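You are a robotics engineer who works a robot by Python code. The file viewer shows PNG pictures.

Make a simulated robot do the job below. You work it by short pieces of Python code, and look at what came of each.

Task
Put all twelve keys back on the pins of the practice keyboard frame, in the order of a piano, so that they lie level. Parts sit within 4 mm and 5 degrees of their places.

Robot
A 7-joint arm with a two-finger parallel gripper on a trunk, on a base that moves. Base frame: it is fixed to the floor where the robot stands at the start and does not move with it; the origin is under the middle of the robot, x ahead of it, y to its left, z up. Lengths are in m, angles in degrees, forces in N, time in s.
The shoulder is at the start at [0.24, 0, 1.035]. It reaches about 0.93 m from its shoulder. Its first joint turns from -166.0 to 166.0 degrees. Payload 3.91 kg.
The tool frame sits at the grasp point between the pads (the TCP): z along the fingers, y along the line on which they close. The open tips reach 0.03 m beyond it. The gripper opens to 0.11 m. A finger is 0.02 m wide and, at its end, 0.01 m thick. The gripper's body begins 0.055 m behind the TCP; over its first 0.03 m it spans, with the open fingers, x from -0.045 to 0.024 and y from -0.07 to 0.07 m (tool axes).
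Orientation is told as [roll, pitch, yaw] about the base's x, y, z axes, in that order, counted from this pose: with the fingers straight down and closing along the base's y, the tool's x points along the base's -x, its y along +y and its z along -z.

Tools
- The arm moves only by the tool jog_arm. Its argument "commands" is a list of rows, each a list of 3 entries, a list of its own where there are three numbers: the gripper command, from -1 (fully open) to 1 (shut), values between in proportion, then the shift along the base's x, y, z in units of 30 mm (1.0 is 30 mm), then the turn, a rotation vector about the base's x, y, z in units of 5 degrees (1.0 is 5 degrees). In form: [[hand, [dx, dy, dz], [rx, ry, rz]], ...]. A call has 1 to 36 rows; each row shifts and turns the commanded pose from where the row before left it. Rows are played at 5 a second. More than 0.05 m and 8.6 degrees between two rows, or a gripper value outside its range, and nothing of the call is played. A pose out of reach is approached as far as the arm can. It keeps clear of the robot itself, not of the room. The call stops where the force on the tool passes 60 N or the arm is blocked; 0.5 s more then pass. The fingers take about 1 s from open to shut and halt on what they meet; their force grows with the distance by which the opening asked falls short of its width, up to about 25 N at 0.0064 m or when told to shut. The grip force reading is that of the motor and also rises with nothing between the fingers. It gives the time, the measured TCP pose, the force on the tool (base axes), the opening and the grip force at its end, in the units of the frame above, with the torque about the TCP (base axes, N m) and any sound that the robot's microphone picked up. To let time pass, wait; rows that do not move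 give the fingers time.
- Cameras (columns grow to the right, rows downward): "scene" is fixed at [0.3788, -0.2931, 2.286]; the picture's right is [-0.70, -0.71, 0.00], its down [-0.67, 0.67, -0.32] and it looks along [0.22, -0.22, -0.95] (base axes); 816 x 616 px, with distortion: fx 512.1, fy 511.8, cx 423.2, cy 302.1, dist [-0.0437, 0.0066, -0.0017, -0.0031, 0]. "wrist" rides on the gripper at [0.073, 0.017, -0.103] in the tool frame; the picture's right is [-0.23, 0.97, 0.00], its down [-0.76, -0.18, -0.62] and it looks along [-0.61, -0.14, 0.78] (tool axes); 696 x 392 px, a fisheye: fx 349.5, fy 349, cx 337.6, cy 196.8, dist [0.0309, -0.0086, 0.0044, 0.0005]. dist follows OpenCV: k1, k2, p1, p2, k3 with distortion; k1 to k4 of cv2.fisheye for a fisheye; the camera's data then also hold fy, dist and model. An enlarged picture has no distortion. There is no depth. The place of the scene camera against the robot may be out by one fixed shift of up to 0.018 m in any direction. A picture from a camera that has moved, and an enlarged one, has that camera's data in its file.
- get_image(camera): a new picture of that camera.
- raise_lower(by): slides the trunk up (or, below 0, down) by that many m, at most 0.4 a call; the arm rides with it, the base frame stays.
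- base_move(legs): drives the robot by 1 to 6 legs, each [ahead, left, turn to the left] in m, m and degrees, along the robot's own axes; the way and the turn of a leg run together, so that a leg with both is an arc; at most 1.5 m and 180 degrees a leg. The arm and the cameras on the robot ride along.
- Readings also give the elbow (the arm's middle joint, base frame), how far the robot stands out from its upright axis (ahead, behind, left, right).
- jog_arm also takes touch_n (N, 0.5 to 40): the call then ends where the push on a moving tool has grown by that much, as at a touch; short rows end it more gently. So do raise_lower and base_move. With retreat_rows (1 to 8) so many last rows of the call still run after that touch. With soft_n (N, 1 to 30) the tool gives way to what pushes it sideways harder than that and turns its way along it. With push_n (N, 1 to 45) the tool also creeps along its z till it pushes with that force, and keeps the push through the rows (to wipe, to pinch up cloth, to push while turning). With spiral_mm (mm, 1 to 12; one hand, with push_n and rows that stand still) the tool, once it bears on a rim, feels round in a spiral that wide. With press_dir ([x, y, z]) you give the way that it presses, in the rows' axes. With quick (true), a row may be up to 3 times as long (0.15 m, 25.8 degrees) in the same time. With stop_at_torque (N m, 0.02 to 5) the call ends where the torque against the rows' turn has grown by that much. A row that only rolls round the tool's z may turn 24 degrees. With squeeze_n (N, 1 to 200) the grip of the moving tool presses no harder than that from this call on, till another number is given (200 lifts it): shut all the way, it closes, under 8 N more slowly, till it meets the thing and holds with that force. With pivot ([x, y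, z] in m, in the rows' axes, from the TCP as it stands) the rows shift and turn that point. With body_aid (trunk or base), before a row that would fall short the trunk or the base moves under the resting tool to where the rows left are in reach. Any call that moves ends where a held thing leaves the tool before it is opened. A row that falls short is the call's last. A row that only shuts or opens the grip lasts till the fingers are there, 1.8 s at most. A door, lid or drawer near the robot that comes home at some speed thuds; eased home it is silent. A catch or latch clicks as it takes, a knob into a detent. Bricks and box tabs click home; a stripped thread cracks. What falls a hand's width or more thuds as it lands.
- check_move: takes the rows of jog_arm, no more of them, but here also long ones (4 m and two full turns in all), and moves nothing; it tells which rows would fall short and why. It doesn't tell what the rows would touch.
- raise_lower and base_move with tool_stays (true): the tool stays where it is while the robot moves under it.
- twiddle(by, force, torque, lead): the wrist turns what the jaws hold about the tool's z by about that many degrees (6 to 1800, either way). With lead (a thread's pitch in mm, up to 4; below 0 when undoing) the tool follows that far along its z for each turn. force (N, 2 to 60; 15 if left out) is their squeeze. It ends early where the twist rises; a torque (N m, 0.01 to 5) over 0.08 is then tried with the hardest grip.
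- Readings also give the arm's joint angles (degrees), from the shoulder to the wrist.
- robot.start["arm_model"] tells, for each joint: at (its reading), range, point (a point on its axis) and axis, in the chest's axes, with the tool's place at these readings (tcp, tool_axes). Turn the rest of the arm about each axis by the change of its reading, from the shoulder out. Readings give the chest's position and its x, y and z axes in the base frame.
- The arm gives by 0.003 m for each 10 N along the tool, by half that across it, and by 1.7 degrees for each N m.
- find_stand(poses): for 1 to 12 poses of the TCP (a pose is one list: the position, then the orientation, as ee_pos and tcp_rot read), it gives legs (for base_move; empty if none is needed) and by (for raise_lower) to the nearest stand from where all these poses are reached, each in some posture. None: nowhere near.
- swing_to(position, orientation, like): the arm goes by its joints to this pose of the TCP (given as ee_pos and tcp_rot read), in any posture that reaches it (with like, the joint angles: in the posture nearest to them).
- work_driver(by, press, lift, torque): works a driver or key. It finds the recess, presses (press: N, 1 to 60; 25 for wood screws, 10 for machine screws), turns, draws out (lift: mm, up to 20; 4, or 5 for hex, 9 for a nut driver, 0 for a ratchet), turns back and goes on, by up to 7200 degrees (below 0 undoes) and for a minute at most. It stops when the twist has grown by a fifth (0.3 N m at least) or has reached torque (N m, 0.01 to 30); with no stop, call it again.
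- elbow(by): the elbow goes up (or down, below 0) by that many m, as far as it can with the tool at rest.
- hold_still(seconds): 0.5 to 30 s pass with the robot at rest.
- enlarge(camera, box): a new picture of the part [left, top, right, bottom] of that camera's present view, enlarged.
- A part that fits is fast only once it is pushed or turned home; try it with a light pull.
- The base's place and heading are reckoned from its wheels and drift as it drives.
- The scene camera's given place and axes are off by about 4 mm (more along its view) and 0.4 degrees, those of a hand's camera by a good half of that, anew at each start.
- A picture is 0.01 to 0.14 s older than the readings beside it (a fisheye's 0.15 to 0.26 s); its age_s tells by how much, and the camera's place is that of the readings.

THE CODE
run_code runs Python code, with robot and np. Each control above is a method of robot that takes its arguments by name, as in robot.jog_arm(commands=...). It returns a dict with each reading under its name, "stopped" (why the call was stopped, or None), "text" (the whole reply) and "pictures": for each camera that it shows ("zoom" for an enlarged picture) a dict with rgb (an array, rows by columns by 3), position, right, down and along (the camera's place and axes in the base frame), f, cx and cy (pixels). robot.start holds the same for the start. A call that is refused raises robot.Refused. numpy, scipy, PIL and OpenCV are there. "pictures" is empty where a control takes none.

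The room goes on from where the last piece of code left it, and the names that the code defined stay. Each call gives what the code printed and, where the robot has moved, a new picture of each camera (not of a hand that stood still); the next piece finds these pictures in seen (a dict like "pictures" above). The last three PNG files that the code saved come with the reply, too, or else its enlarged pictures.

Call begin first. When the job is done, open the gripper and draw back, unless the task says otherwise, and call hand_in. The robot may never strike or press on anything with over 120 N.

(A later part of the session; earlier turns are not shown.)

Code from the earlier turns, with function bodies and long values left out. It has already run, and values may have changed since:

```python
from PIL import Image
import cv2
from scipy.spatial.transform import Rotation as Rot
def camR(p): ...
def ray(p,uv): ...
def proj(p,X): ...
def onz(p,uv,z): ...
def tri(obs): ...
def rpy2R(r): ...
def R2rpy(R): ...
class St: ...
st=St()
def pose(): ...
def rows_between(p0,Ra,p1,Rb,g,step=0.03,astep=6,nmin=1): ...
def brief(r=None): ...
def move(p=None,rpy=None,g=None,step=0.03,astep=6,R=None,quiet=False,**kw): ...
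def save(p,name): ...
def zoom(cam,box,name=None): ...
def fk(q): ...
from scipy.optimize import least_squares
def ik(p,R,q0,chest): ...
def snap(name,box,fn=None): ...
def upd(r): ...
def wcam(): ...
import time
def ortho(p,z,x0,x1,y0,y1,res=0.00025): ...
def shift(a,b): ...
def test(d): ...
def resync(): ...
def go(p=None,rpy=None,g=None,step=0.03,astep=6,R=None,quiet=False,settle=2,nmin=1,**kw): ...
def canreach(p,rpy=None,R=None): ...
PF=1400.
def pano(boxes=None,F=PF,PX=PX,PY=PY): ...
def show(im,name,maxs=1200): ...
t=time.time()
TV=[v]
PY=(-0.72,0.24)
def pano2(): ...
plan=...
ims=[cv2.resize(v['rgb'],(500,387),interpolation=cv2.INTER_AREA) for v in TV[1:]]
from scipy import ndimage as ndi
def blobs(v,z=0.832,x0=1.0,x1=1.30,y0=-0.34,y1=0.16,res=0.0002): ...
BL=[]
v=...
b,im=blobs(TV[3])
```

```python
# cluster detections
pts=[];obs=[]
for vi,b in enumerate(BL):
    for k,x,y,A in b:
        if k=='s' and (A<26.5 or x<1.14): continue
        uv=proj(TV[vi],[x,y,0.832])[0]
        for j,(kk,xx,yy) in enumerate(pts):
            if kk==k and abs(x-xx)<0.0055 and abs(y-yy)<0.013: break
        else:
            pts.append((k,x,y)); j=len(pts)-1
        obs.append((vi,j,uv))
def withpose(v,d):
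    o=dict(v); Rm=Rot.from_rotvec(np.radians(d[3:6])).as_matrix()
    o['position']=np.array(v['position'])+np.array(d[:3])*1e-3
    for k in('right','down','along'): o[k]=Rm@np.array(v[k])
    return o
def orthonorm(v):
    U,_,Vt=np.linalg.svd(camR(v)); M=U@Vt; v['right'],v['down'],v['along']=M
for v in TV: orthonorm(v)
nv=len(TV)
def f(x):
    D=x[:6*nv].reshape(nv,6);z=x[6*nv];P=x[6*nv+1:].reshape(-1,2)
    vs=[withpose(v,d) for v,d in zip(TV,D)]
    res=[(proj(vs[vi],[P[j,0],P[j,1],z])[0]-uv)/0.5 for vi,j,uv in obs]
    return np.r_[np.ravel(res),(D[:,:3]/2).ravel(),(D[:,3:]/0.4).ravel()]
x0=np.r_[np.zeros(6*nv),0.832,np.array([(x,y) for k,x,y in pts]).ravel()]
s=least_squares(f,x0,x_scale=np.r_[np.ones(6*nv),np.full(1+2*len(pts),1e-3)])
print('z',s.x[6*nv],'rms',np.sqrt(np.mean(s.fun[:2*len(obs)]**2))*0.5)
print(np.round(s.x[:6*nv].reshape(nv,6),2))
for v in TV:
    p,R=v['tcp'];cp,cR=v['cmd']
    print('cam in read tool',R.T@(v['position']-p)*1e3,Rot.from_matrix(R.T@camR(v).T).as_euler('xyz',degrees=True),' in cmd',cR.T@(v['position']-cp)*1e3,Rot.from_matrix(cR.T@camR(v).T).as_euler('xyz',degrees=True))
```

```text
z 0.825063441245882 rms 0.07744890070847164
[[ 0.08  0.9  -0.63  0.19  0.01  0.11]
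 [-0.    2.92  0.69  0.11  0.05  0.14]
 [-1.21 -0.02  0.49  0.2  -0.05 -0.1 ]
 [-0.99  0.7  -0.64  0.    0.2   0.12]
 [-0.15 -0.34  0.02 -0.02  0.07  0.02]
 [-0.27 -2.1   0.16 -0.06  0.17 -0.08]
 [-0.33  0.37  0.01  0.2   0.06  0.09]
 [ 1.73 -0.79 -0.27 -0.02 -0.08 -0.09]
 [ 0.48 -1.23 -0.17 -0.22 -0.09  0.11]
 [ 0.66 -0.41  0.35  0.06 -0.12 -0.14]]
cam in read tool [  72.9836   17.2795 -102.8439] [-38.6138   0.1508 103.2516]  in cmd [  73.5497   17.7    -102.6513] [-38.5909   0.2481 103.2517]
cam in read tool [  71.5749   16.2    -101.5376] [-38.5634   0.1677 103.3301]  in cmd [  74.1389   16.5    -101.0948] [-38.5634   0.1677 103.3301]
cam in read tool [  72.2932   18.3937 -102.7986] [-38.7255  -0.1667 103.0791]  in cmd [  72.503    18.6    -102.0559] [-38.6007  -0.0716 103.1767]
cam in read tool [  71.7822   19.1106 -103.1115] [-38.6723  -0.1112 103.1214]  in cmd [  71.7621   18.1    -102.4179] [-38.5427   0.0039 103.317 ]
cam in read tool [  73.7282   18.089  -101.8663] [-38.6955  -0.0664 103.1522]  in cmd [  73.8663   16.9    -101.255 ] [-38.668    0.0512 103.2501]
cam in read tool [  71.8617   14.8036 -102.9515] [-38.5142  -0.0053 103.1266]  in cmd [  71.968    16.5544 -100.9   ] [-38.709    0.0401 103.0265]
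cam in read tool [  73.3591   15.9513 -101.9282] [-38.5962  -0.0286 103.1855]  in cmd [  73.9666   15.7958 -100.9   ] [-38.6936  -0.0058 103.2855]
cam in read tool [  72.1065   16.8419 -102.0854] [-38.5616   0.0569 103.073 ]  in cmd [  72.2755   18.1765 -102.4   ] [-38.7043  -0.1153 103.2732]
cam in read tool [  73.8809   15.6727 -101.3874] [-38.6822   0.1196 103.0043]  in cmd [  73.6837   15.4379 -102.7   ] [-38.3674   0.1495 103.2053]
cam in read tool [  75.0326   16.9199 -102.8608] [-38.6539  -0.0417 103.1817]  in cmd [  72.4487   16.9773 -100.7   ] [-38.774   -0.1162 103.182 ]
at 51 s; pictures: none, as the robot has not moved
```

```python
HE_t=np.mean([v['tcp'][1].T@(v['position']-v['tcp'][0]) for v in TV],0)
HE_R=Rot.from_matrix([v['tcp'][1].T@camR(v).T for v in TV]).mean().as_matrix()
def camfrom(v,p,R,he=np.zeros(6),d=np.zeros(6)):
    o=dict(v); Rt=Rot.from_rotvec(np.radians(d[3:6])).as_matrix()@R; pt=p+np.array(d[:3])*1e-3
    o['position']=pt+Rt@(HE_t+np.array(he[:3])*1e-3)
    M=Rt@Rot.from_rotvec(np.radians(he[3:6])).as_matrix()@HE_R
    o['right'],o['down'],o['along']=M.T; o['tool']=(pt,Rt)
    return o
for key in ('cmd','tcp'):
    def f(x):
        he=x[:6];x=x[6:]
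        D=x[:6*nv].reshape(nv,6);z=x[6*nv];P=x[6*nv+1:].reshape(-1,2)
        vs=[camfrom(v,*v[key],he,d) for v,d in zip(TV,D)]
        res=[(proj(vs[vi],[P[j,0],P[j,1],z])[0]-uv)/0.2 for vi,j,uv in obs]
        return np.r_[np.ravel(res),(D[:,:3]/1).ravel(),(D[:,3:]/0.15).ravel(),he[:3]/2.5,he[3:]/0.3]
    s=least_squares(f,np.r_[np.zeros(6),x0],x_scale=np.r_[np.ones(6+6*nv),np.full(1+2*len(pts),1e-3)])
    print(key,'he',s.x[:6],'z',s.x[6+6*nv],'cost',s.cost)
    print(np.round(s.x[6:6+6*nv].reshape(nv,6),2))
    P=s.x[7+6*nv:].reshape(-1,2); print('dot spacing',np.linalg.norm(P[0]-P[2])*1e3)
```

```text
cmd he [ 2.3844  1.058   1.2725 -0.0436 -0.0393  0.0236] z 0.8220101216661299 cost 17.965351351638763
[[ 0.57 -0.39  0.83  0.09  0.    0.  ]
 [-0.73  0.88  0.2  -0.03  0.05  0.01]
 [ 0.01  0.13  0.63  0.09 -0.01 -0.02]
 [-0.22  1.03 -0.93 -0.05  0.04  0.02]
 [-0.59 -0.67 -0.45 -0.01  0.05 -0.02]
 [ 0.28  0.18 -0.46 -0.    0.14  0.09]
 [ 1.42 -0.44 -0.08  0.17  0.04  0.04]
 [-0.26 -0.35  0.64  0.13 -0.03 -0.12]
 [ 0.39 -0.43 -0.23 -0.03 -0.03  0.02]
 [-0.87  0.07 -0.16  0.19  0.01 -0.05]]
dot spacing 13.013132116075317
tcp he [ 1.9011  1.2777  1.0728 -0.0663  0.0121  0.114 ] z 0.8222680936611491 cost 18.24104693608787
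[[-0.23 -0.42  0.12  0.01  0.   -0.03]
 [ 0.58  0.84 -0.68 -0.    0.01 -0.06]
 [-0.32 -0.34  0.75  0.06 -0.1   0.03]
 [-0.25  1.43 -0.69 -0.02  0.05  0.16]
 [-0.72 -0.32 -0.33  0.02  0.08  0.02]
 [ 1.48 -0.81  0.56 -0.09  0.13 -0.08]
 [ 0.23  0.2  -0.04  0.15  0.02  0.07]
 [-0.86  0.14 -0.66  0.05 -0.01 -0.05]
 [-0.47 -0.55  0.07 -0.03  0.02  0.05]
 [ 0.55 -0.17  0.91  0.17 -0.03 -0.15]]
dot spacing 12.962881664238191
at 51 s; pictures: none, as the robot has not moved
```

```python
def f(x):
    he=x[:6];x=x[6:]
    D=x[:6*nv].reshape(nv,6);z=x[6*nv];P=x[6*nv+1:].reshape(-1,2)
    vs=[camfrom(v,*v['cmd'],he,d) for v,d in zip(TV,D)]
    res=[(proj(vs[vi],[P[j,0],P[j,1],z])[0]-uv)/0.2 for vi,j,uv in obs]
    return np.r_[np.ravel(res),(D[:,:3]/0.6).ravel(),(D[:,3:]/0.1).ravel(),he[:3]/2.5,he[3:]/0.3]
s=least_squares(f,s.x,x_scale=np.r_[np.ones(6+6*nv),np.full(1+2*len(pts),1e-3)])
he=s.x[:6].copy();DT=s.x[6:6+6*nv].reshape(nv,6).copy();ZK=s.x[6+6*nv];P=s.x[7+6*nv:].reshape(-1,2)
print(he,ZK)
TVr=[camfrom(v,*v['cmd'],he,d) for v,d in zip(TV,DT)]
for (k,_,_),p in sorted(zip(pts,P),key=lambda a:-a[1][1]): print(k,p)
def lortho(v,T,u0,u1,v0,v1,w=0,res=0.1):
    # T 4x4 local->world, mm units; image up=+u, left=+v
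    us=np.arange(u1,u0,-res);vs=np.arange(v1,v0,-res)
    U,V=np.meshgrid(us,vs,indexing='ij')
    X=np.c_[U.ravel(),V.ravel(),np.full(U.size,w)]*1e-3@T[:3,:3].T+T[:3,3]
    uv=proj(v,X).reshape(U.shape+(2,)).astype(np.float32)
    return cv2.remap(v['rgb'],uv[...,0],uv[...,1],cv2.INTER_CUBIC)
def mkT(p,yaw,pitch=0,roll=0):
    T=np.eye(4);T[:3,:3]=Rot.from_euler('xyz',[roll,pitch,yaw],degrees=True).as_matrix();T[:3,3]=p;return T
im=np.hstack([ortho(TVr[4],ZK,1.0,1.30,0.045,0.135,0.00035),ortho(TVr[3],ZK,1.0,1.30,-0.035,0.045,0.00035),ortho(TVr[2],ZK,1.0,1.30,-0.115,-0.035,0.00035),ortho(TVr[1],ZK,1.0,1.30,-0.19,-0.115,0.00035),ortho(TVr[0],ZK,1.0,1.30,-0.34,-0.19,0.00035)])
show(im,'a.png',1400)
```

```text
[ 2.4075  1.1043  2.3597 -0.0531 -0.0487  0.0573] 0.8208311334531502
d [1.2573 0.1177]
d [1.2443 0.1166]
s [1.1623 0.1092]
d [1.2487 0.0759]
s [1.1667 0.0686]
d [1.0559 0.0256]
d [1.0429 0.0245]
d [ 1.2687 -0.0036]
d [ 1.2557 -0.0048]
s [ 1.1735 -0.0119]
d [ 1.2718 -0.0393]
d [ 1.2588 -0.0404]
s [ 1.1769 -0.0477]
d [ 1.2618 -0.0758]
s [ 1.1799 -0.0831]
s [ 1.1558 -0.1314]
d [ 1.074  -0.1384]
d [ 1.061  -0.1396]
s [ 1.1546 -0.1647]
d [ 1.0729 -0.1717]
d [ 1.0599 -0.1728]
s [ 1.19   -0.2009]
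s [ 1.1942 -0.2434]
s [ 1.1966 -0.2766]
s [ 1.1998 -0.3099]
at 51 s; pictures: a.png
```

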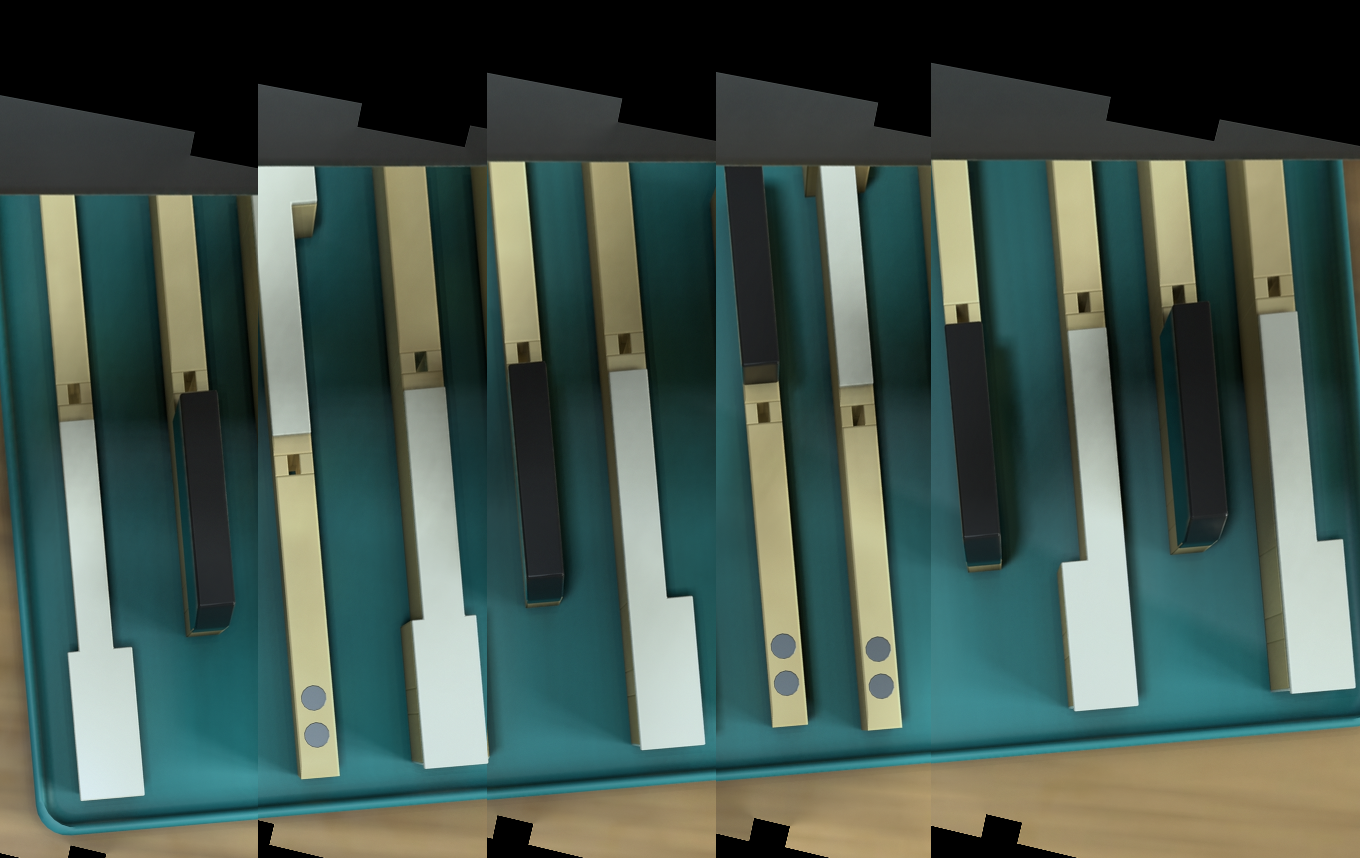

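```python
slots=[(1.1623,0.1092),(1.1667,0.0686),(1.1376,0.0326),(1.1735,-0.0119),(1.1769,-0.0477),(1.1799,-0.0831),(1.1558,-0.1314),(1.1546,-0.1647),(1.19,-0.2009),(1.1942,-0.2434),(1.1966,-0.2766),(1.1998,-0.3099)]
rev=[2,6,7]; black=[1,4,6,8,10]
KT=[mkT([x,y,ZK],5+(180 if i in rev else 0)) for i,(x,y) in enumerate(slots)]
def prof_edges(prof,res,thr=12,sig=1.2):
    g=ndi.gaussian_filter1d(prof,sig,order=1)/res*0.1*4; a=np.abs(g); out=[]
    for i in range(1,len(a)-1):
        if a[i]>thr and a[i]>=a[i-1] and a[i]>a[i+1]:
            d=0.5*(a[i-1]-a[i+1])/(a[i-1]-2*a[i]+a[i+1]); out.append((i+d,g[i]))
    return out
def vedges(v,T,u0,u1,w,ch=2,half=20,thr=25):
    im=lortho(v,T,u0,u1,-half,half,w).astype(float)
    pr=im[...,ch].mean(0) if ch<3 else im.mean(2).mean(0)
    return [(round(float(half-i*0.1),2),int(g)) for i,g in prof_edges(pr,0.1,thr)]
def uedges(v,T,u0,u1,v0,v1,w,ch=2,thr=25):
    im=lortho(v,T,u0,u1,v0,v1,w).astype(float)
    pr=im[...,ch].mean(1) if ch<3 else im.mean(2).mean(1)
    return [(round(float(u1-i*0.1),2),int(g)) for i,g in prof_edges(pr,0.1,thr)]
for i,vis in ((0,(3,4)),(2,(3,8)),(3,(2,3)),(5,(1,2)),(7,(1,9)),(9,(0,1)),(11,(0,))):
    for vi in vis:
        print('key',i,'view',vi)
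        for u in (-20,-80,-100,-132): print('   ',u,vedges(TVr[vi],KT[i],u-5,u+5,1.2))
        print('    slot',vedges(TVr[vi],KT[i],-2,2,0,0,half=9),' u:',uedges(TVr[vi],KT[i],-150,10,-1,1,1.2))
```

```text
key 0 view 3
    -20 [(6.09, 98), (-5.85, -133)]
    -80 [(6.09, 84), (-5.83, -95)]
    -100 [(10.12, 90), (-12.32, -90), (-14.93, -25)]
    -132 [(10.09, 100), (-12.3, -82), (-14.9, -37)]
    slot [(6.04, 105), (2.12, -115), (-2.1, 83), (-6.0, -116), (-8.72, -34)]  u: [(3.11, -95), (-4.05, 61), (-10.01, 68), (-142.04, -110), (-145.97, -64)]
key 0 view 4
    -20 [(6.08, 63), (-6.01, -127)]
    -80 [(6.14, 80), (-5.88, -144)]
    -100 [(10.17, 90), (-12.35, -132)]
    -132 [(10.21, 94), (-12.3, -131)]
    slot [(6.12, 66), (2.1, -62), (-2.23, 29), (-6.05, -90)]  u: [(3.05, -44), (-4.14, 27), (-9.97, 51), (-142.09, -118)]
key 2 view 3
    -20 [(6.84, 139), (6.3, -26), (-6.54, -66)]
    -80 [(6.93, 130), (-6.64, -77)]
    -100 [(15.99, 106), (-6.62, -81)]
    -132 []
    slot [(6.8, 154), (2.26, -42), (-2.09, 115), (-6.76, -76)]  u: [(3.98, -53), (-3.15, 76), (-10.19, 66), (-103.89, -98), (-132.54, -53)]
key 2 view 8
    -20 [(7.68, 54), (6.86, 99), (-6.4, -85)]
    -80 []
    -100 []
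    -132 []
    slot [(7.59, 74), (6.82, 91), (2.16, -76), (-2.0, 97), (-6.64, -77)]  u: [(3.3, -67), (-1.81, -26), (-3.79, 125), (-9.93, 65), (-68.73, -77)]
key 3 view 2
    -20 [(7.3, 87), (-7.2, -106)]
    -80 [(7.31, 81), (-7.18, -109), (-8.01, -35)]
    -100 [(11.35, 84), (-11.17, -96), (-11.72, -47)]
    -132 [(11.36, 87), (-11.15, -94), (-11.67, -46)]
    slot [(7.29, 91), (2.07, -129), (-2.08, 82), (-7.31, -114), (-8.05, -48)]  u: [(3.33, -79), (-3.76, 79), (-9.77, 56), (-142.0, -111)]
key 3 view 3
    -20 [(7.25, 44), (-7.28, -77)]
    -80 [(7.32, 63), (-7.14, -118)]
    -100 [(11.39, 74), (-11.09, -105)]
    -132 [(11.48, 76), (-11.01, -92)]
    slot [(7.13, 29), (2.04, -79), (-2.1, 37), (-7.33, -80)]  u: [(3.05, -44), (-9.96, 47), (-141.97, -113)]
key 5 view 1
    -20 [(6.87, 95), (-6.59, -88), (-8.71, -41)]
    -80 [(6.93, 78), (-6.53, -75), (-8.65, -35)]
    -100 [(6.96, 76), (-15.54, -92), (-17.03, -41)]
    -132 [(6.96, 79), (-15.52, -94)]
    slot [(6.85, 92), (2.17, -112), (-2.02, 82), (-6.7, -114), (-8.57, -28)]  u: [(2.95, -78), (-4.18, 74), (-10.06, 61), (-142.2, -103)]
key 5 view 2
    -20 [(6.58, 52), (-6.72, -117)]
    -80 [(6.83, 63), (-6.6, -136)]
    -100 [(6.93, 62), (-15.6, -137)]
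    -132 [(7.0, 66), (-15.54, -118)]
    slot [(6.81, 38), (2.17, -76), (-2.08, 32), (-6.72, -90)]  u: [(2.98, -45), (-4.21, 33), (-10.03, 53), (-142.24, -119)]
key 7 view 1
    -20 [(6.04, 105), (-5.74, -54)]
    -80 [(6.11, 140), (-5.84, -68)]
    -100 []
    -132 []
    slot [(6.0, 117), (2.14, -43), (-2.13, 98), (-6.01, -50)]  u: [(3.95, -39), (-3.22, 61), (-10.33, 50), (-86.98, -95), (-112.23, -48)]
key 7 view 9
    -20 [(5.93, 138), (-5.84, -80)]
    -80 []
    -100 []
    -132 []
    slot [(6.0, 154), (2.05, -85), (-2.15, 110), (-6.01, -84)]  u: [(3.04, -61), (-1.46, -25), (-4.09, 155), (-10.29, 66), (-46.64, -67), (-46.96, -67), (-55.21, -64)]
key 9 view 0
    -20 [(6.62, 50), (-6.76, -98)]
    -80 [(6.76, 66), (-6.68, -163)]
    -100 [(15.97, 74), (-6.63, -143)]
    -132 [(16.05, 74), (-6.59, -137)]
    slot [(6.77, 52), (2.12, -125), (-2.06, 51), (-6.78, -116)]  u: [(3.05, -75), (-4.08, 46), (-9.89, 54), (-142.2, -121)]
key 9 view 1
    -20 [(6.39, 41), (-6.83, -69)]
    -80 [(15.06, -26), (7.06, 31), (6.43, 52), (-6.75, -106)]
    -100 [(16.03, 54), (15.56, 51), (-6.71, -102)]
    -132 [(16.07, 61), (-6.71, -101)]
    slot [(6.83, 39), (2.13, -75), (-1.95, 44), (-6.77, -70)]  u: [(3.03, -52), (-4.05, 34), (-9.87, 45), (-142.25, -110)]
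key 11 view 0
    -20 [(6.39, 53), (-6.8, -88)]
    -80 [(14.09, -25), (6.61, 58), (-6.7, -108)]
    -100 [(14.1, -30), (7.01, 50), (6.58, 50), (-15.74, -116)]
    -132 [(7.09, 54), (6.56, 46), (-15.72, -116)]
    slot [(6.8, 50), (2.12, -94), (-2.04, 47), (-6.78, -91)]  u: [(2.98, -59), (-4.16, 38), (-9.91, 54), (-142.46, -129)]
at 51 s; pictures: none, as the robot has not moved
```

```python
for i,vis in ((1,(3,4)),(4,(2,)),(6,(1,)),(8,(0,)),(10,(0,))):
    for vi in vis:
        print('key',i,'view',vi, 'cam in key',(np.linalg.inv(KT[i])@np.r_[TVr[vi]['position'],1])[:3]*1e3)
        print('    tail',vedges(TVr[vi],KT[i],10,30,0,0,half=9),'slot',vedges(TVr[vi],KT[i],0,2,0,0,half=9),' u:',uedges(TVr[vi],KT[i],-100,10,-1,1,0,3,8))
ims=[lortho(TVr[vi],KT[i],-100,20,-16,16,0,0.1) for i,vi in ((1,3),(1,4),(4,2),(4,3),(6,1),(8,0),(10,0))]
show(np.hstack(ims),'a.png',1600)
# side views
def sortho(v,T,u0,u1,w0,w1,vv,res=0.1):
    us=np.arange(u0,u1,res);ws=np.arange(w1,w0,-res)
    W,U=np.meshgrid(ws,us,indexing='ij')
    X=np.c_[U.ravel(),np.full(U.size,vv),W.ravel()]*1e-3@T[:3,:3].T+T[:3,3]
    uv=proj(v,X).reshape(U.shape+(2,)).astype(np.float32)
    return cv2.remap(v['rgb'],uv[...,0],uv[...,1],cv2.INTER_CUBIC)
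ims=[sortho(TVr[5],KT[1],-150,20,-25,20,-6,0.125),sortho(TVr[6],KT[4],-150,20,-25,20,-6,0.125),sortho(TVr[5],KT[0],-150,20,-25,20,-12.3,0.125),sortho(TVr[3],KT[5],-150,20,-25,20,6.8,0.125)]
show(np.vstack(ims),'b.png',1600)
```

```text
key 1 view 3 cam in key [-120.8305   -9.1418  261.633 ]
    tail [(6.29, 89), (5.71, 33), (-6.33, -144)] slot [(6.27, 95), (2.08, -108), (-2.1, 65), (-6.33, -133)]  u: [(4.34, 9), (3.62, -80), (-3.59, 42), (-4.22, -62), (-78.44, 69), (-78.9, -95), (-86.86, 12), (-87.59, 29), (-88.13, -16), (-88.82, 13)]
key 1 view 4 cam in key [-125.9787   50.0734  262.151 ]
    tail [(6.27, 34), (-6.25, -118)] slot [(6.21, 47), (2.12, -83), (-2.06, 54), (-6.22, -119)]  u: [(3.54, -60), (-3.45, 11), (-4.02, -34), (-78.15, 16), (-78.64, -22), (-86.88, 10), (-87.7, 28), (-88.24, -14), (-88.58, -12)]
key 4 view 2 cam in key [-128.6817   17.0853  263.2263]
    tail [(6.39, 58), (5.75, 28), (-6.2, -136)] slot [(6.31, 65), (2.17, -107), (-2.02, 59), (-6.19, -115)]  u: [(4.31, 9), (3.59, -75), (-3.38, 11), (-3.91, -26), (-78.09, 25), (-78.56, -30), (-86.96, 8), (-87.83, 32), (-88.42, -13)]
key 6 view 1 cam in key [108.8116  -9.6953 262.8591]
    tail [(6.28, 151), (-5.64, -29), (-6.35, -71)] slot [(6.31, 135), (2.22, -53), (-2.04, 110), (-6.25, -79)]  u: [(3.61, -56), (-3.55, 62), (-4.28, -8), (-10.09, -70), (-16.4, -11), (-17.15, 12), (-17.65, -14), (-86.4, 26), (-87.09, -14)]
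key 8 view 0 cam in key [-142.7989    0.8277  263.4204]
    tail [(6.33, 79), (-6.26, -138)] slot [(6.26, 90), (2.09, -133), (-2.09, 75), (-6.26, -143)]  u: [(4.55, 10), (3.82, -85), (-2.95, -9), (-77.17, 18), (-77.64, -20), (-88.03, 49), (-88.6, -14), (-89.46, -11), (-90.18, 10)]
key 10 view 0 cam in key [-142.7761   76.8149  263.4204]
    tail [(6.37, 40), (5.72, 31), (-6.26, -131)] slot [(6.26, 59), (2.1, -116), (-2.03, 72), (-6.24, -111)]  u: [(4.52, 11), (3.79, -76), (-2.51, 9), (-3.03, -12), (-87.98, 47), (-88.53, -14), (-89.35, -10), (-90.09, 15)]
at 51 s; pictures: a.png, b.png
```

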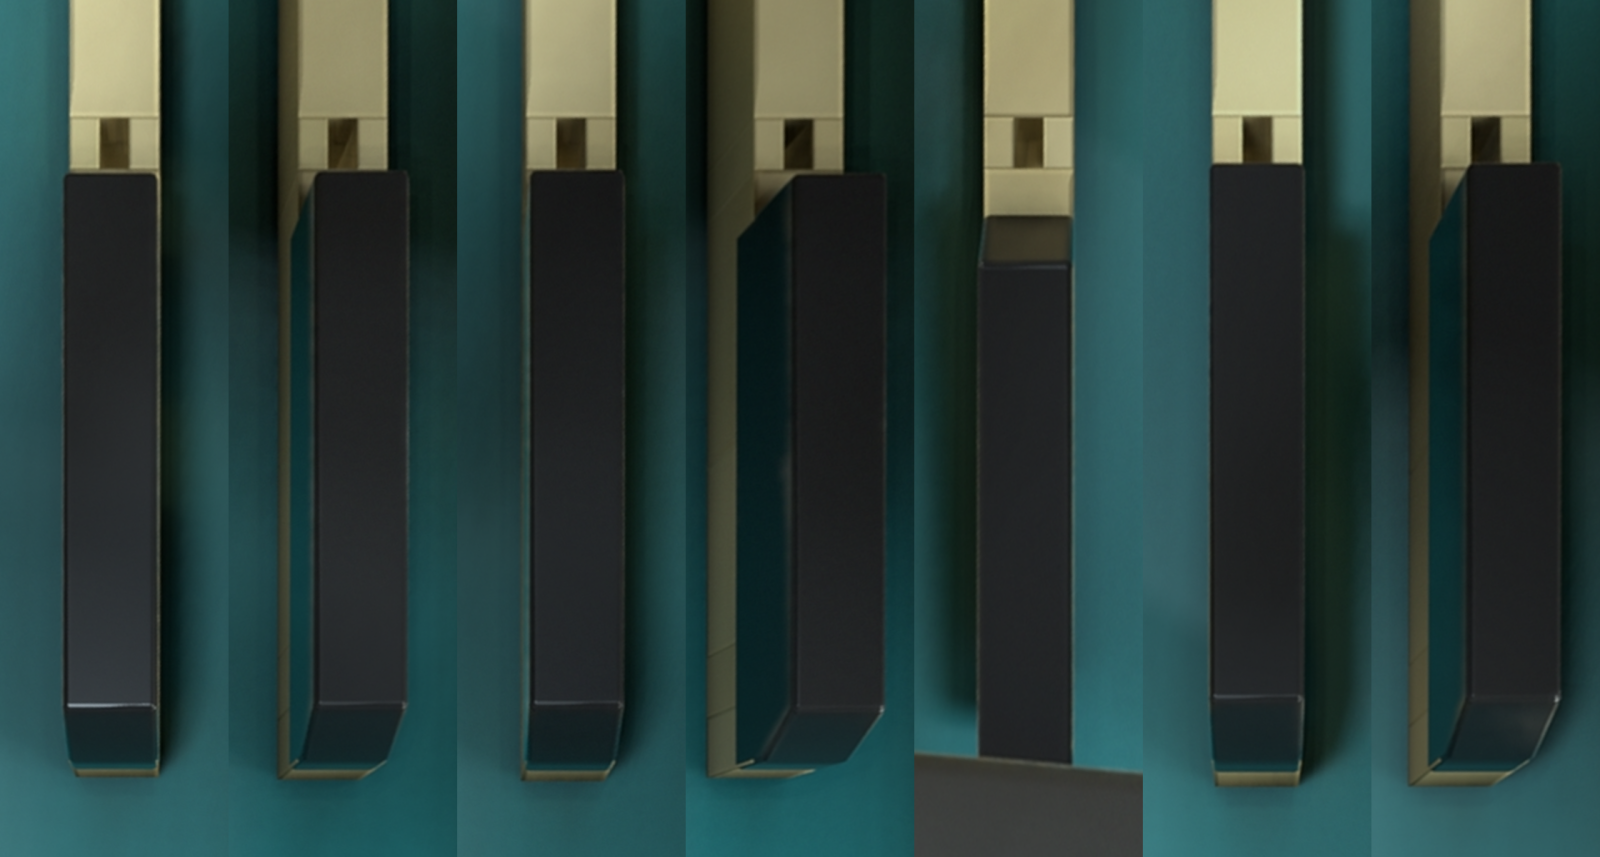

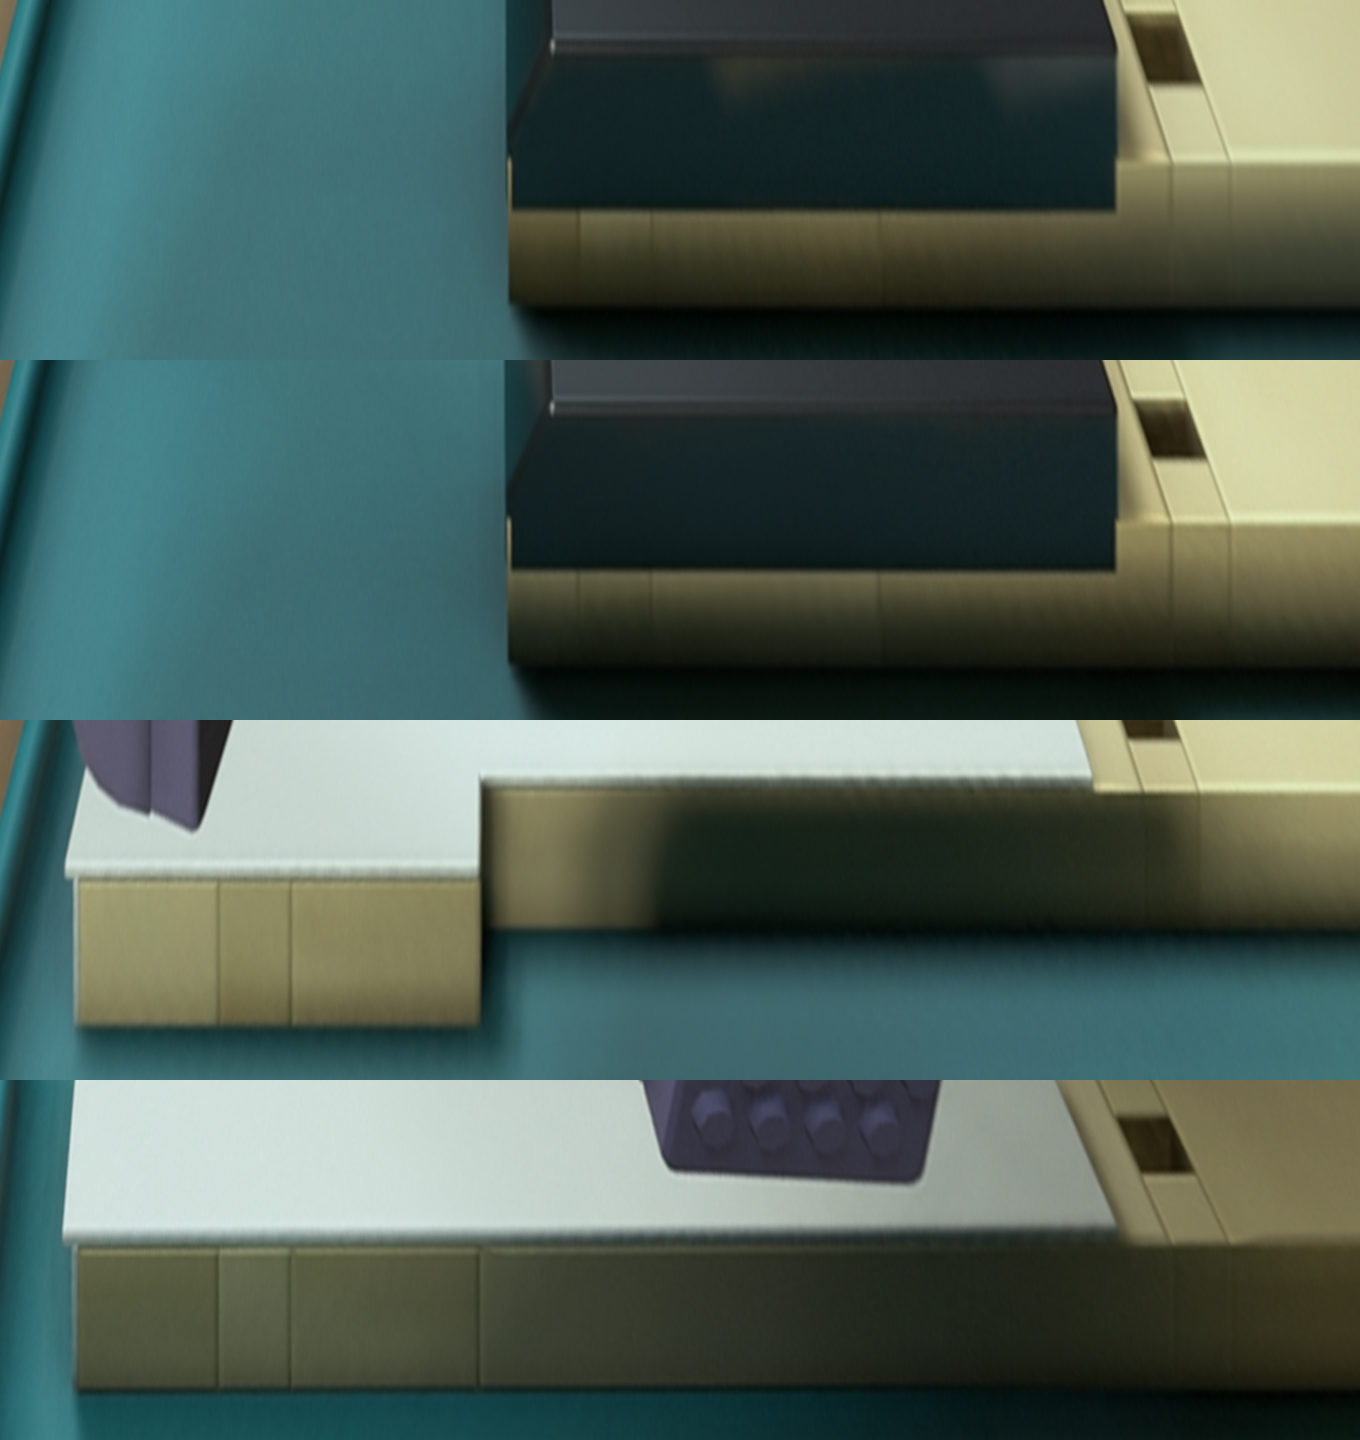

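```python
FV=[]
go([1.0,-0.02,0.98],[0,0,90],quiet=True)
plan=[([0.80,0.0,0.95],[0,0,90]),([0.88,0.03,0.95],[0,0,150]),([0.84,0.10,0.95],[0,0,178]),([0.79,0.02,0.94],[0,0,50]),([0.76,0.0,0.95],[0,10,-3]),([0.76,0.10,0.95],[0,10,-3]),([0.80,0.05,0.94],[0,15,-3]),([0.79,0.12,0.95],[0,0,-50])]
for p,o in plan:
    c=canreach(p,o)
    if 'every' not in c: print(p,o,c); continue
    r=go(p,o); print(r['joint angles'])
    if r['stopped']: break
    FV.append(pano2())
ims=[cv2.resize(v['rgb'],(500,387),interpolation=cv2.INTER_AREA) for v in FV]
while len(ims)%3: ims.append(ims[0]*0)
show(np.vstack([np.hstack(ims[i:i+3]) for i in range(0,len(ims),3)]),'a.png',1500)
```

```text
t 55.8 p [0.7985, 0.0016, 0.9494] rot [0.1, -0.2, 89.8] F [-0.7, 0.2, -0.7] M [0.02, -0.02, 0.04] w 0.11 ff 0.1 stop None
[53.6, 98.6, -81.8, 138.3, 101.9, -88.9, -4.5]
t 58.6 p [0.8784, 0.0322, 0.9507] rot [0.1, 0.0, 149.7] F [0.0, 0.2, 0.1] M [-0.01, 0.02, 0.01] w 0.11 ff 0.0 stop None
[44.4, 94.6, -83.0, 123.1, 97.7, -93.4, -70.6]
t 60.3 p [0.8387, 0.1002, 0.9495] rot [0.1, 0.3, 178.0] F [0.6, 0.2, 0.4] M [0.01, 0.02, 0.01] w 0.11 ff 0.1 stop None
[33.7, 93.6, -82.8, 124.9, 96.8, -93.9, -86.2]
t 65.2 p [0.7883, 0.0211, 0.9379] rot [0.1, 0.0, 50.0] F [1.0, 0.5, 0.0] M [-0.01, -0.05, 0.01] w 0.11 ff 0.0 stop None
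[50.4, 101.4, -84.8, 139.3, 101.5, -84.6, 39.1]
t 67.5 p [0.7583, 0.0016, 0.9485] rot [0.3, 10.1, -3.0] F [-0.6, 0.1, -0.3] M [0.04, 0.0, -0.03] w 0.11 ff 0.1 stop None
[55.3, 106.4, -85.7, 139.5, 114.3, -80.8, 85.1]
t 69.0 p [0.7589, 0.1017, 0.948] rot [0.1, 10.1, -3.0] F [0.3, -0.4, -0.7] M [0.03, -0.02, -0.05] w 0.11 ff 0.1 stop None
[35.5, 108.2, -88.4, 132.1, 115.0, -77.8, 96.5]
t 70.3 p [0.7983, 0.051, 0.9376] rot [0.4, 14.8, -3.0] F [0.7, 0.4, -0.5] M [-0.01, -0.03, 0.0] w 0.11 ff 0.0 stop None
[43.5, 103.9, -90.2, 127.4, 116.1, -82.5, 84.0]
t 72.6 p [0.7898, 0.1221, 0.9484] rot [0.1, -0.1, -50.2] F [0.2, -0.3, -0.3] M [-0.04, -0.04, -0.03] w 0.11 ff 0.0 stop None
[31.0, 108.1, -88.2, 130.4, 105.0, -79.8, 148.7]
at 73 s; pictures: scene, wrist, a.png
```

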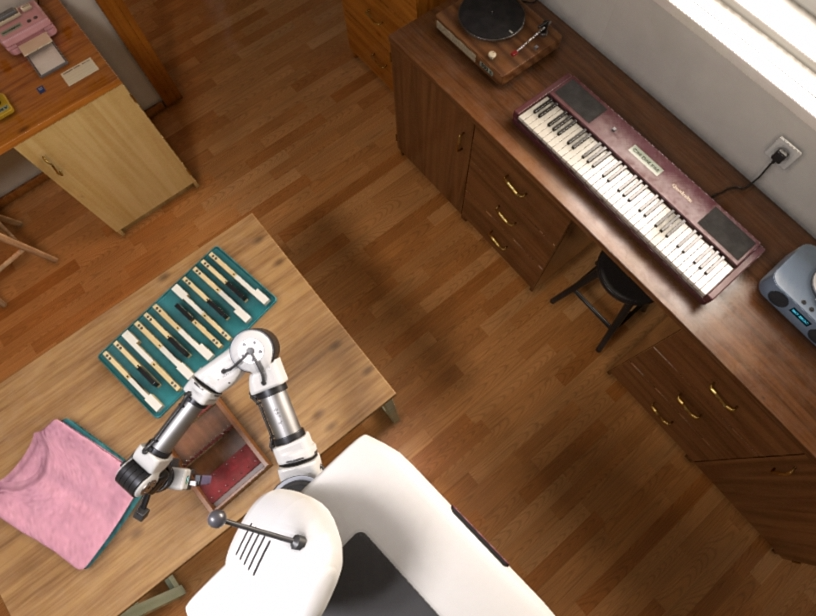

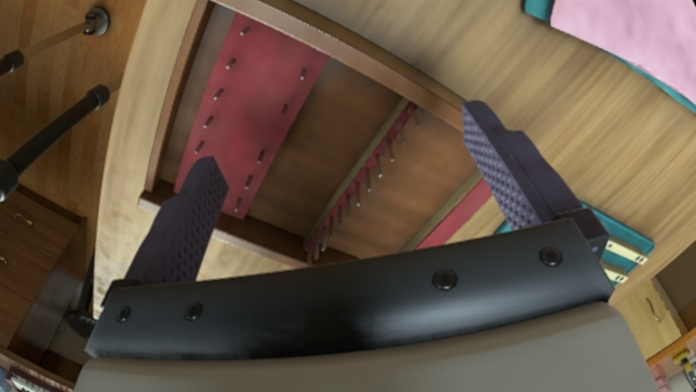

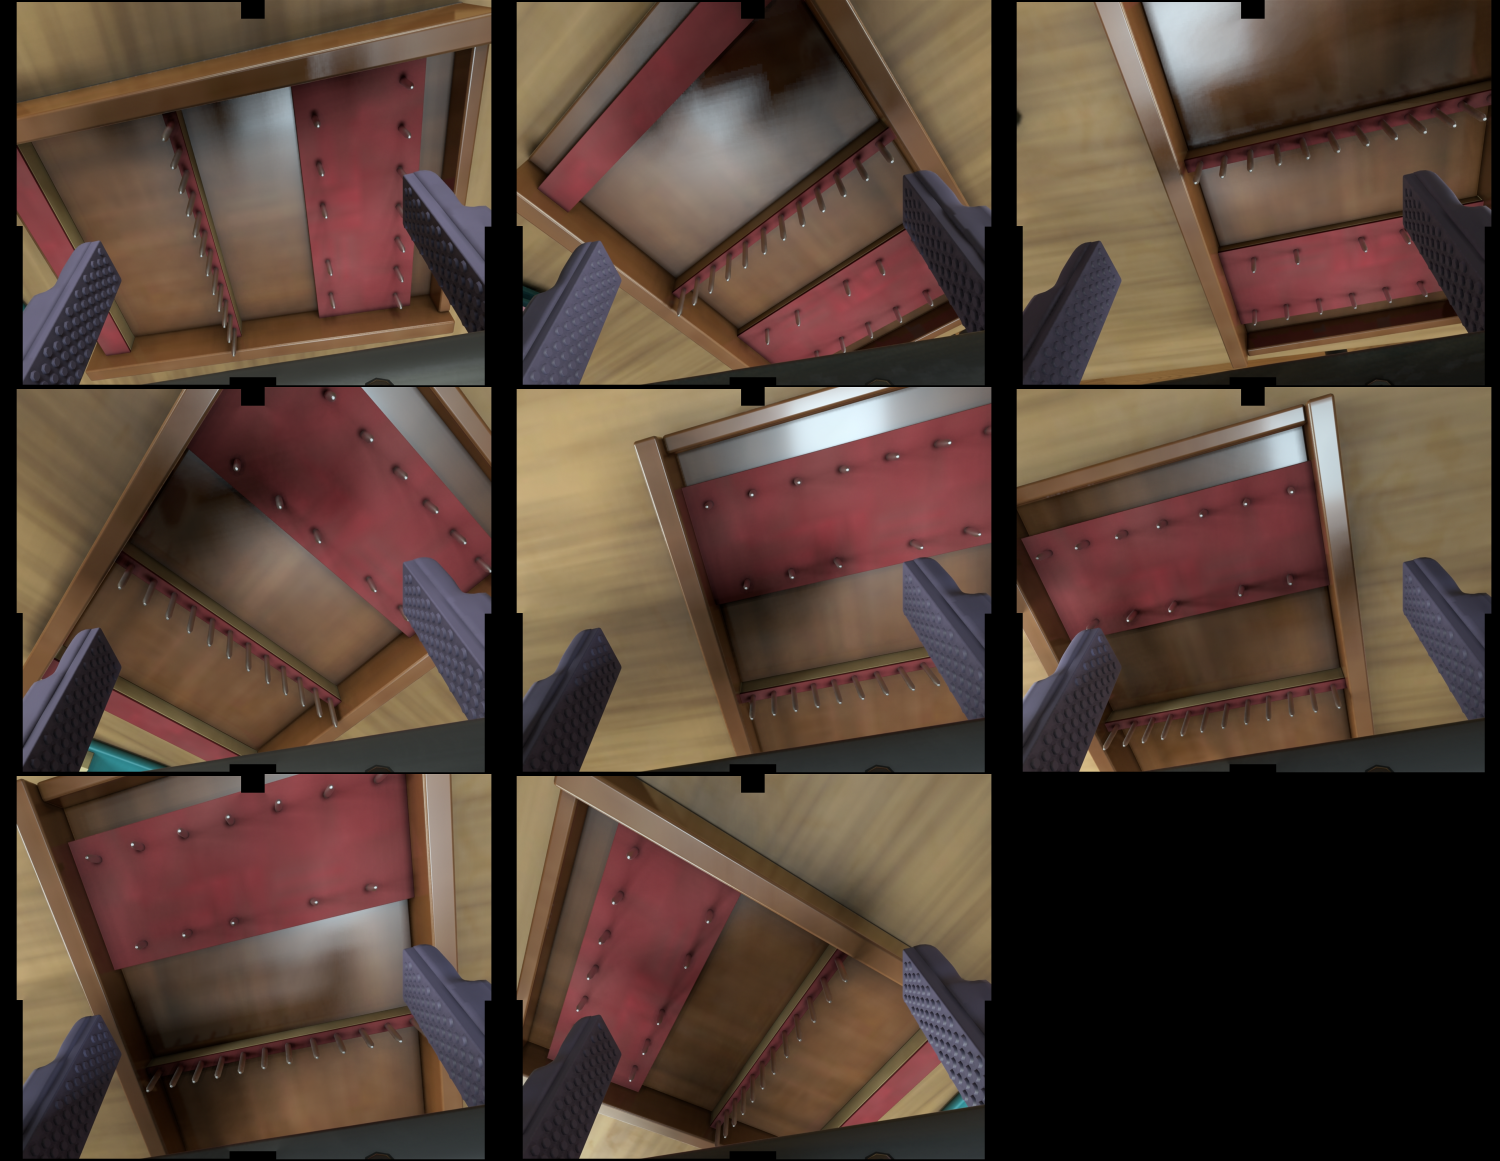

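```python
for v in FV: orthonorm(v)
show(FV[6]['rgb'][0:1250,150:1650],'a.png',1500)
show(FV[0]['rgb'][100:1300,400:1650],'b.png',1500)
```

```text
at 73 s; pictures: a.png, b.png
```

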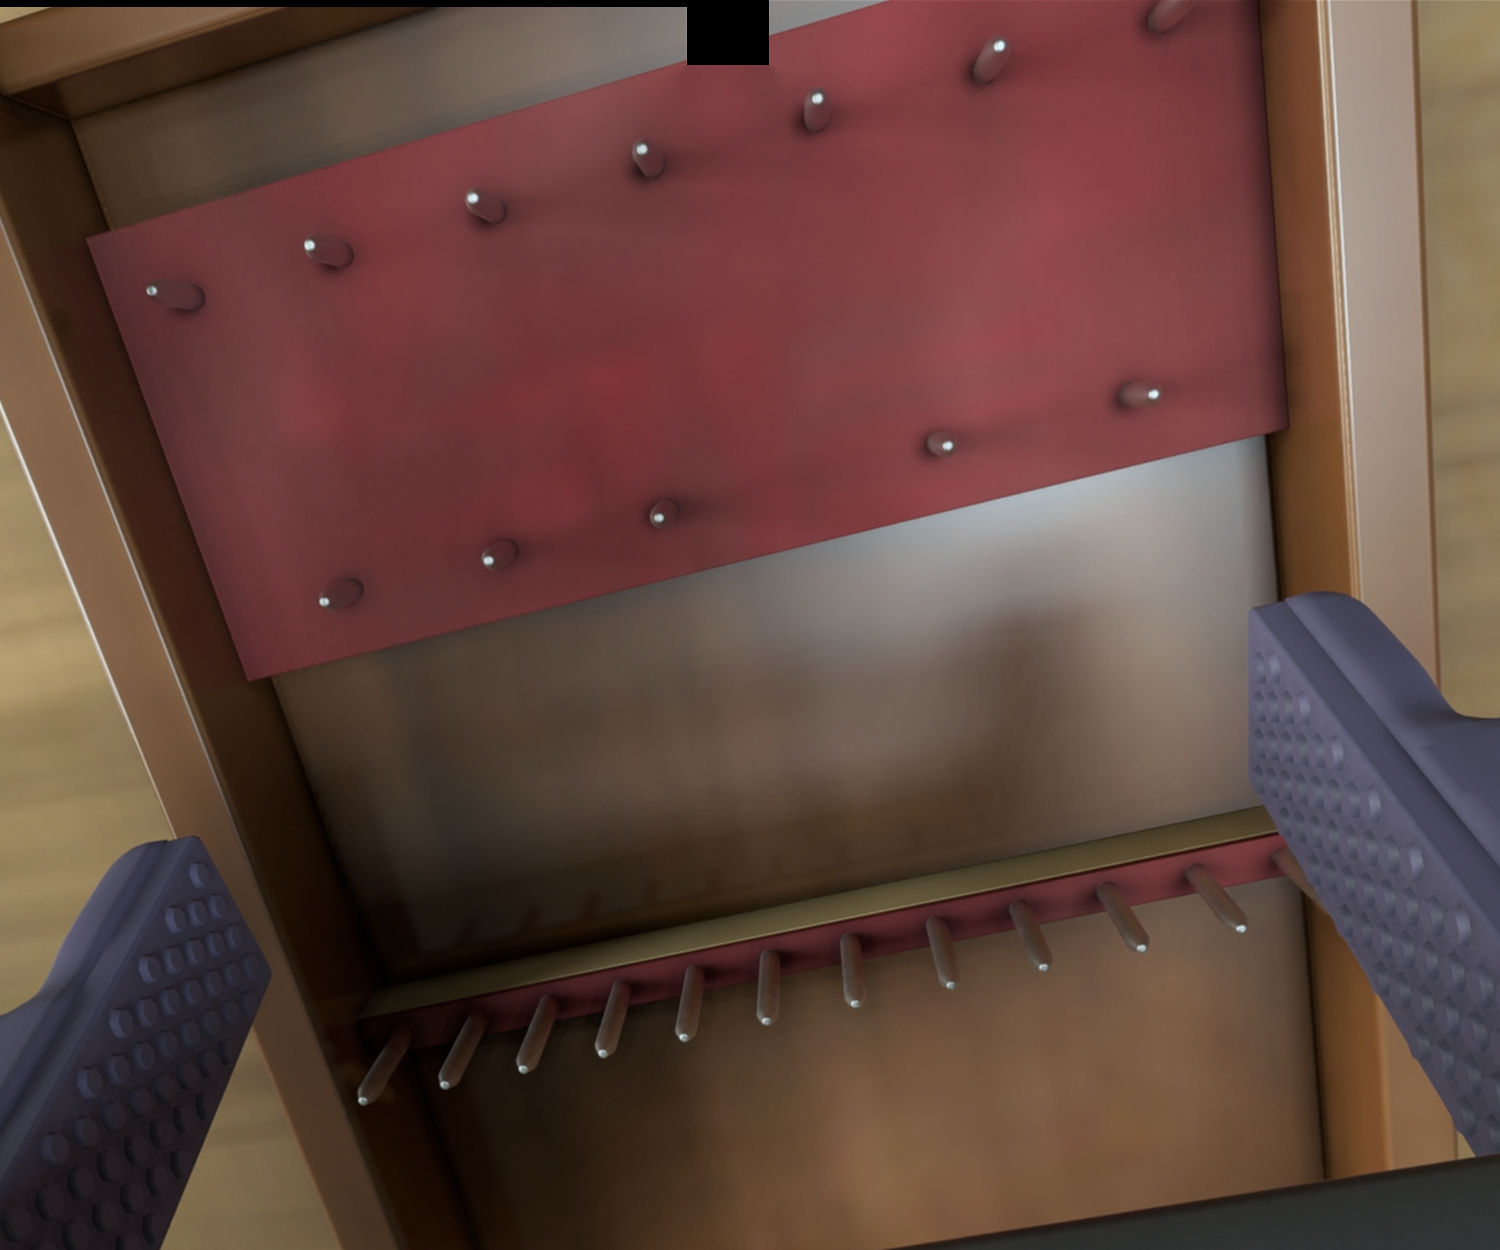

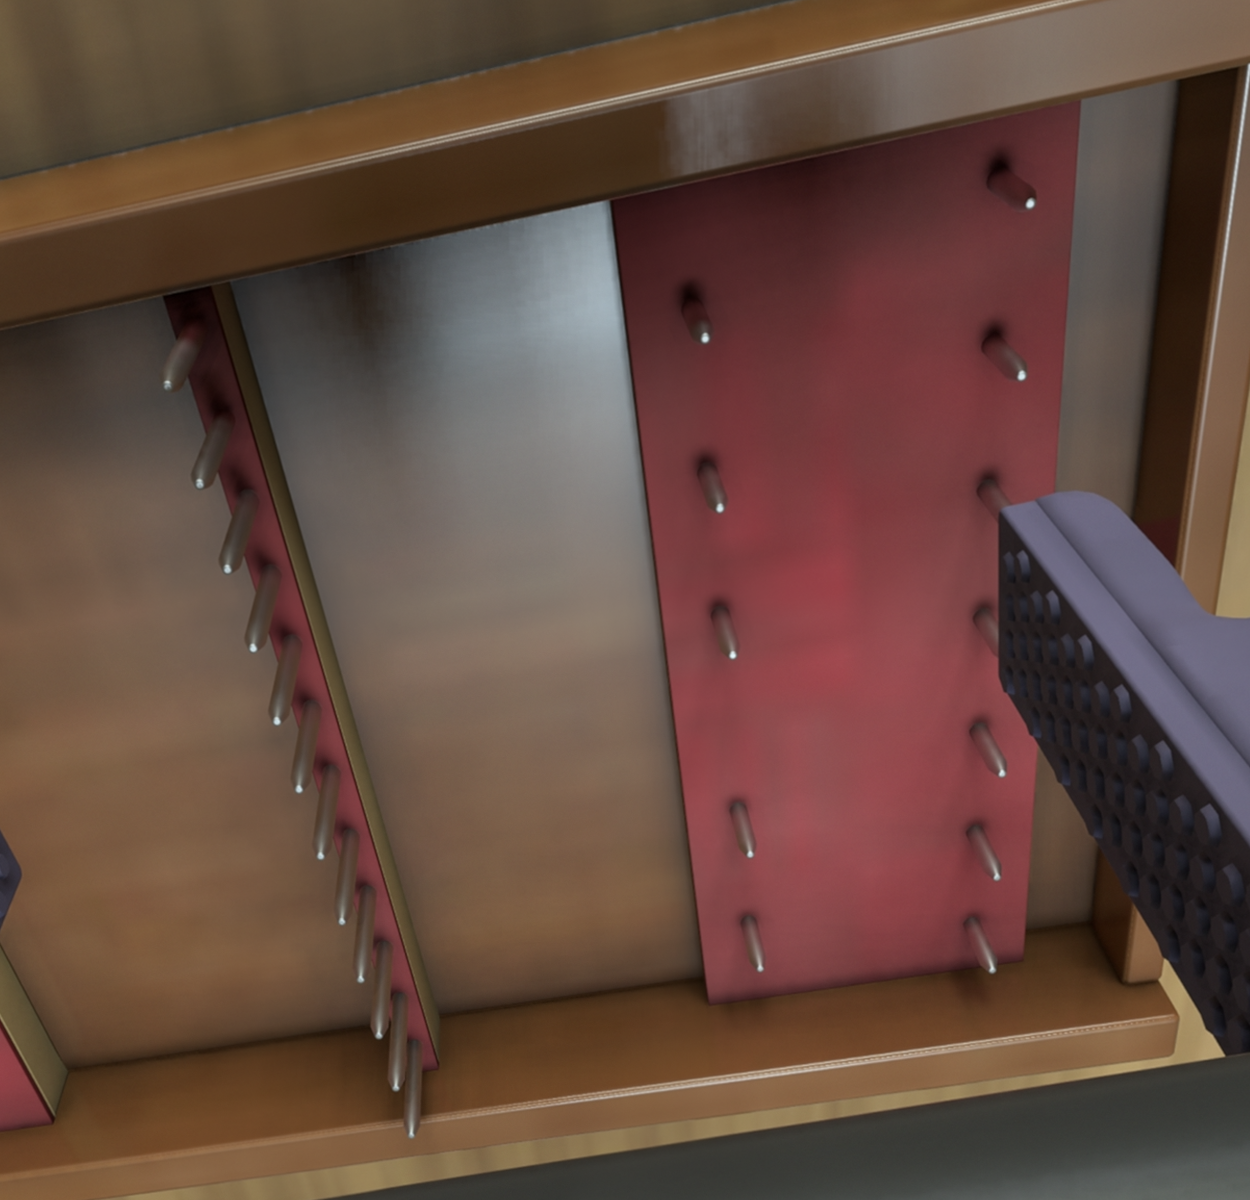

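```python
names=['C','C#','D','D#','E','F','F#','G','G#','A','A#','B']
balv=np.array([74.95,61.2,47,32.8,19.05,4.45,-9.35,-22.4,-35.25,-48.1,-61.15,-74.95])
isb=np.array(['#' in n for n in names])
frv=balv.copy(); frv[~isb]=(3-np.arange(7))*23.5
fru=np.where(isb,-72.5,-117.7)
PINS=np.r_[np.c_[np.zeros(12),balv,np.zeros(12)],np.c_[fru,frv,np.full(12,-19.)]]  # mm, w=0 at balance tips
def highlights(v,thr=22):
    im=v['rgb'].astype(np.float32); b=im[...,2]
    sc=v['f']/1400
    d=ndi.gaussian_filter(b,2.0*sc)-ndi.gaussian_filter(b,6*sc)
    mx=(d==ndi.maximum_filter(d,size=int(15*sc)))&(d>thr)
    ys,xs=np.nonzero(mx); out=[]
    r=int(7*sc)
    for y,x in zip(ys,xs):
        if min(y,x)<r+2 or y>=b.shape[0]-r-2 or x>=b.shape[1]-r-2: continue
        p=np.clip(d[y-r:y+r+1,x-r:x+r+1]-0.4*d[y,x],0,None); c=ndi.center_of_mass(p)
        # roundness
        yy,xx=np.mgrid[:2*r+1,:2*r+1]; cov=np.cov(np.c_[yy.ravel(),xx.ravel()].T,aweights=p.ravel()); ev=np.linalg.eigvalsh(cov)
        if ev[1]/ev[0]>3: continue
        out.append((x-r+c[1],y-r+c[0],d[y,x]))
    return np.array(out).reshape(-1,3)
def L2W(T,P): return np.array(P,float).reshape(-1,3)*1e-3@T[:3,:3].T+T[:3,3]
def W2L(T,X): return (np.array(X,float).reshape(-1,3)-T[:3,3])@T[:3,:3]*1e3
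FVr=[camfrom(v,*v['cmd'],he) for v in FV]
# manual seed from views 6 and 0
a=tri([(FVr[6],(363+150,1101)),(FVr[0],(167+400,385+100))]);b=tri([(FVr[6],(1241+150,928)),(FVr[0],(396+400,1087+100))]);c=tri([(FVr[6],(151+150,291)),(FVr[0],(1030+400,203+100))])
print(a,b,c,np.linalg.norm(a[0]-b[0]))
yaw=np.degrees(np.arctan2(-(b[0]-a[0])[0],(b[0]-a[0])[1])); FT=mkT([0,0,0],yaw); FT[:3,3]=a[0]-L2W(FT,PINS[11])[0]
print(yaw,FT[:3,3],W2L(FT,c[0]))
HL=[highlights(v) for v in FV]
def match(v,H,T,tol,ids=range(24),P=None):
    P=PINS if P is None else P
    uv=proj(v,L2W(T,P)); out=[]
    if not len(H): return out
    for j in ids:
        d=np.linalg.norm(H[:,:2]-uv[j],axis=1); k=d.argmin()
        if d[k]<tol: out.append((j,H[k,:2],H[k,:2]-uv[j]))
    return out
for v,H in zip(FVr,HL):
    m=match(v,H,FT,25); print(len(H),len(m),np.round(np.median([x[2] for x in m],0),1),np.round(np.std([x[2] for x in m],0),1))
```

```text
(array([ 0.8357, -0.0238,  0.8611]), [array([-2.1, -4.6]), array([-5.2,  3. ])]) (array([0.8411, 0.1133, 0.86  ]), [array([-2.4, -5.5]), array([-3.7,  2.6])]) (array([ 0.7176, -0.0148,  0.8415]), [array([-1.1, -1.6]), array([-1.8,  0.7])]) 0.13714720216499676
-2.23670499213491 [0.8386 0.0511 0.8611] [[-118.3608  -70.5716  -19.6221]]
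33 16 [ 5.4 -3.8] [1.5 3.6]
23 17 [-3.9 -1.1] [1.2 1.1]
29 21 [-7.1  4.6] [2.1 1.2]
30 19 [ 4.9 -1.2] [2.6 1.7]
27 20 [ 2.  -0.7] [1.2 1.9]
38 24 [ 8.7 -5.9] [2.  2.6]
31 22 [ 3.5 -0.5] [2.1 2.8]
40 21 [2.1 6.7] [1.9 1.8]
at 73 s; pictures: none, as the robot has not moved
```

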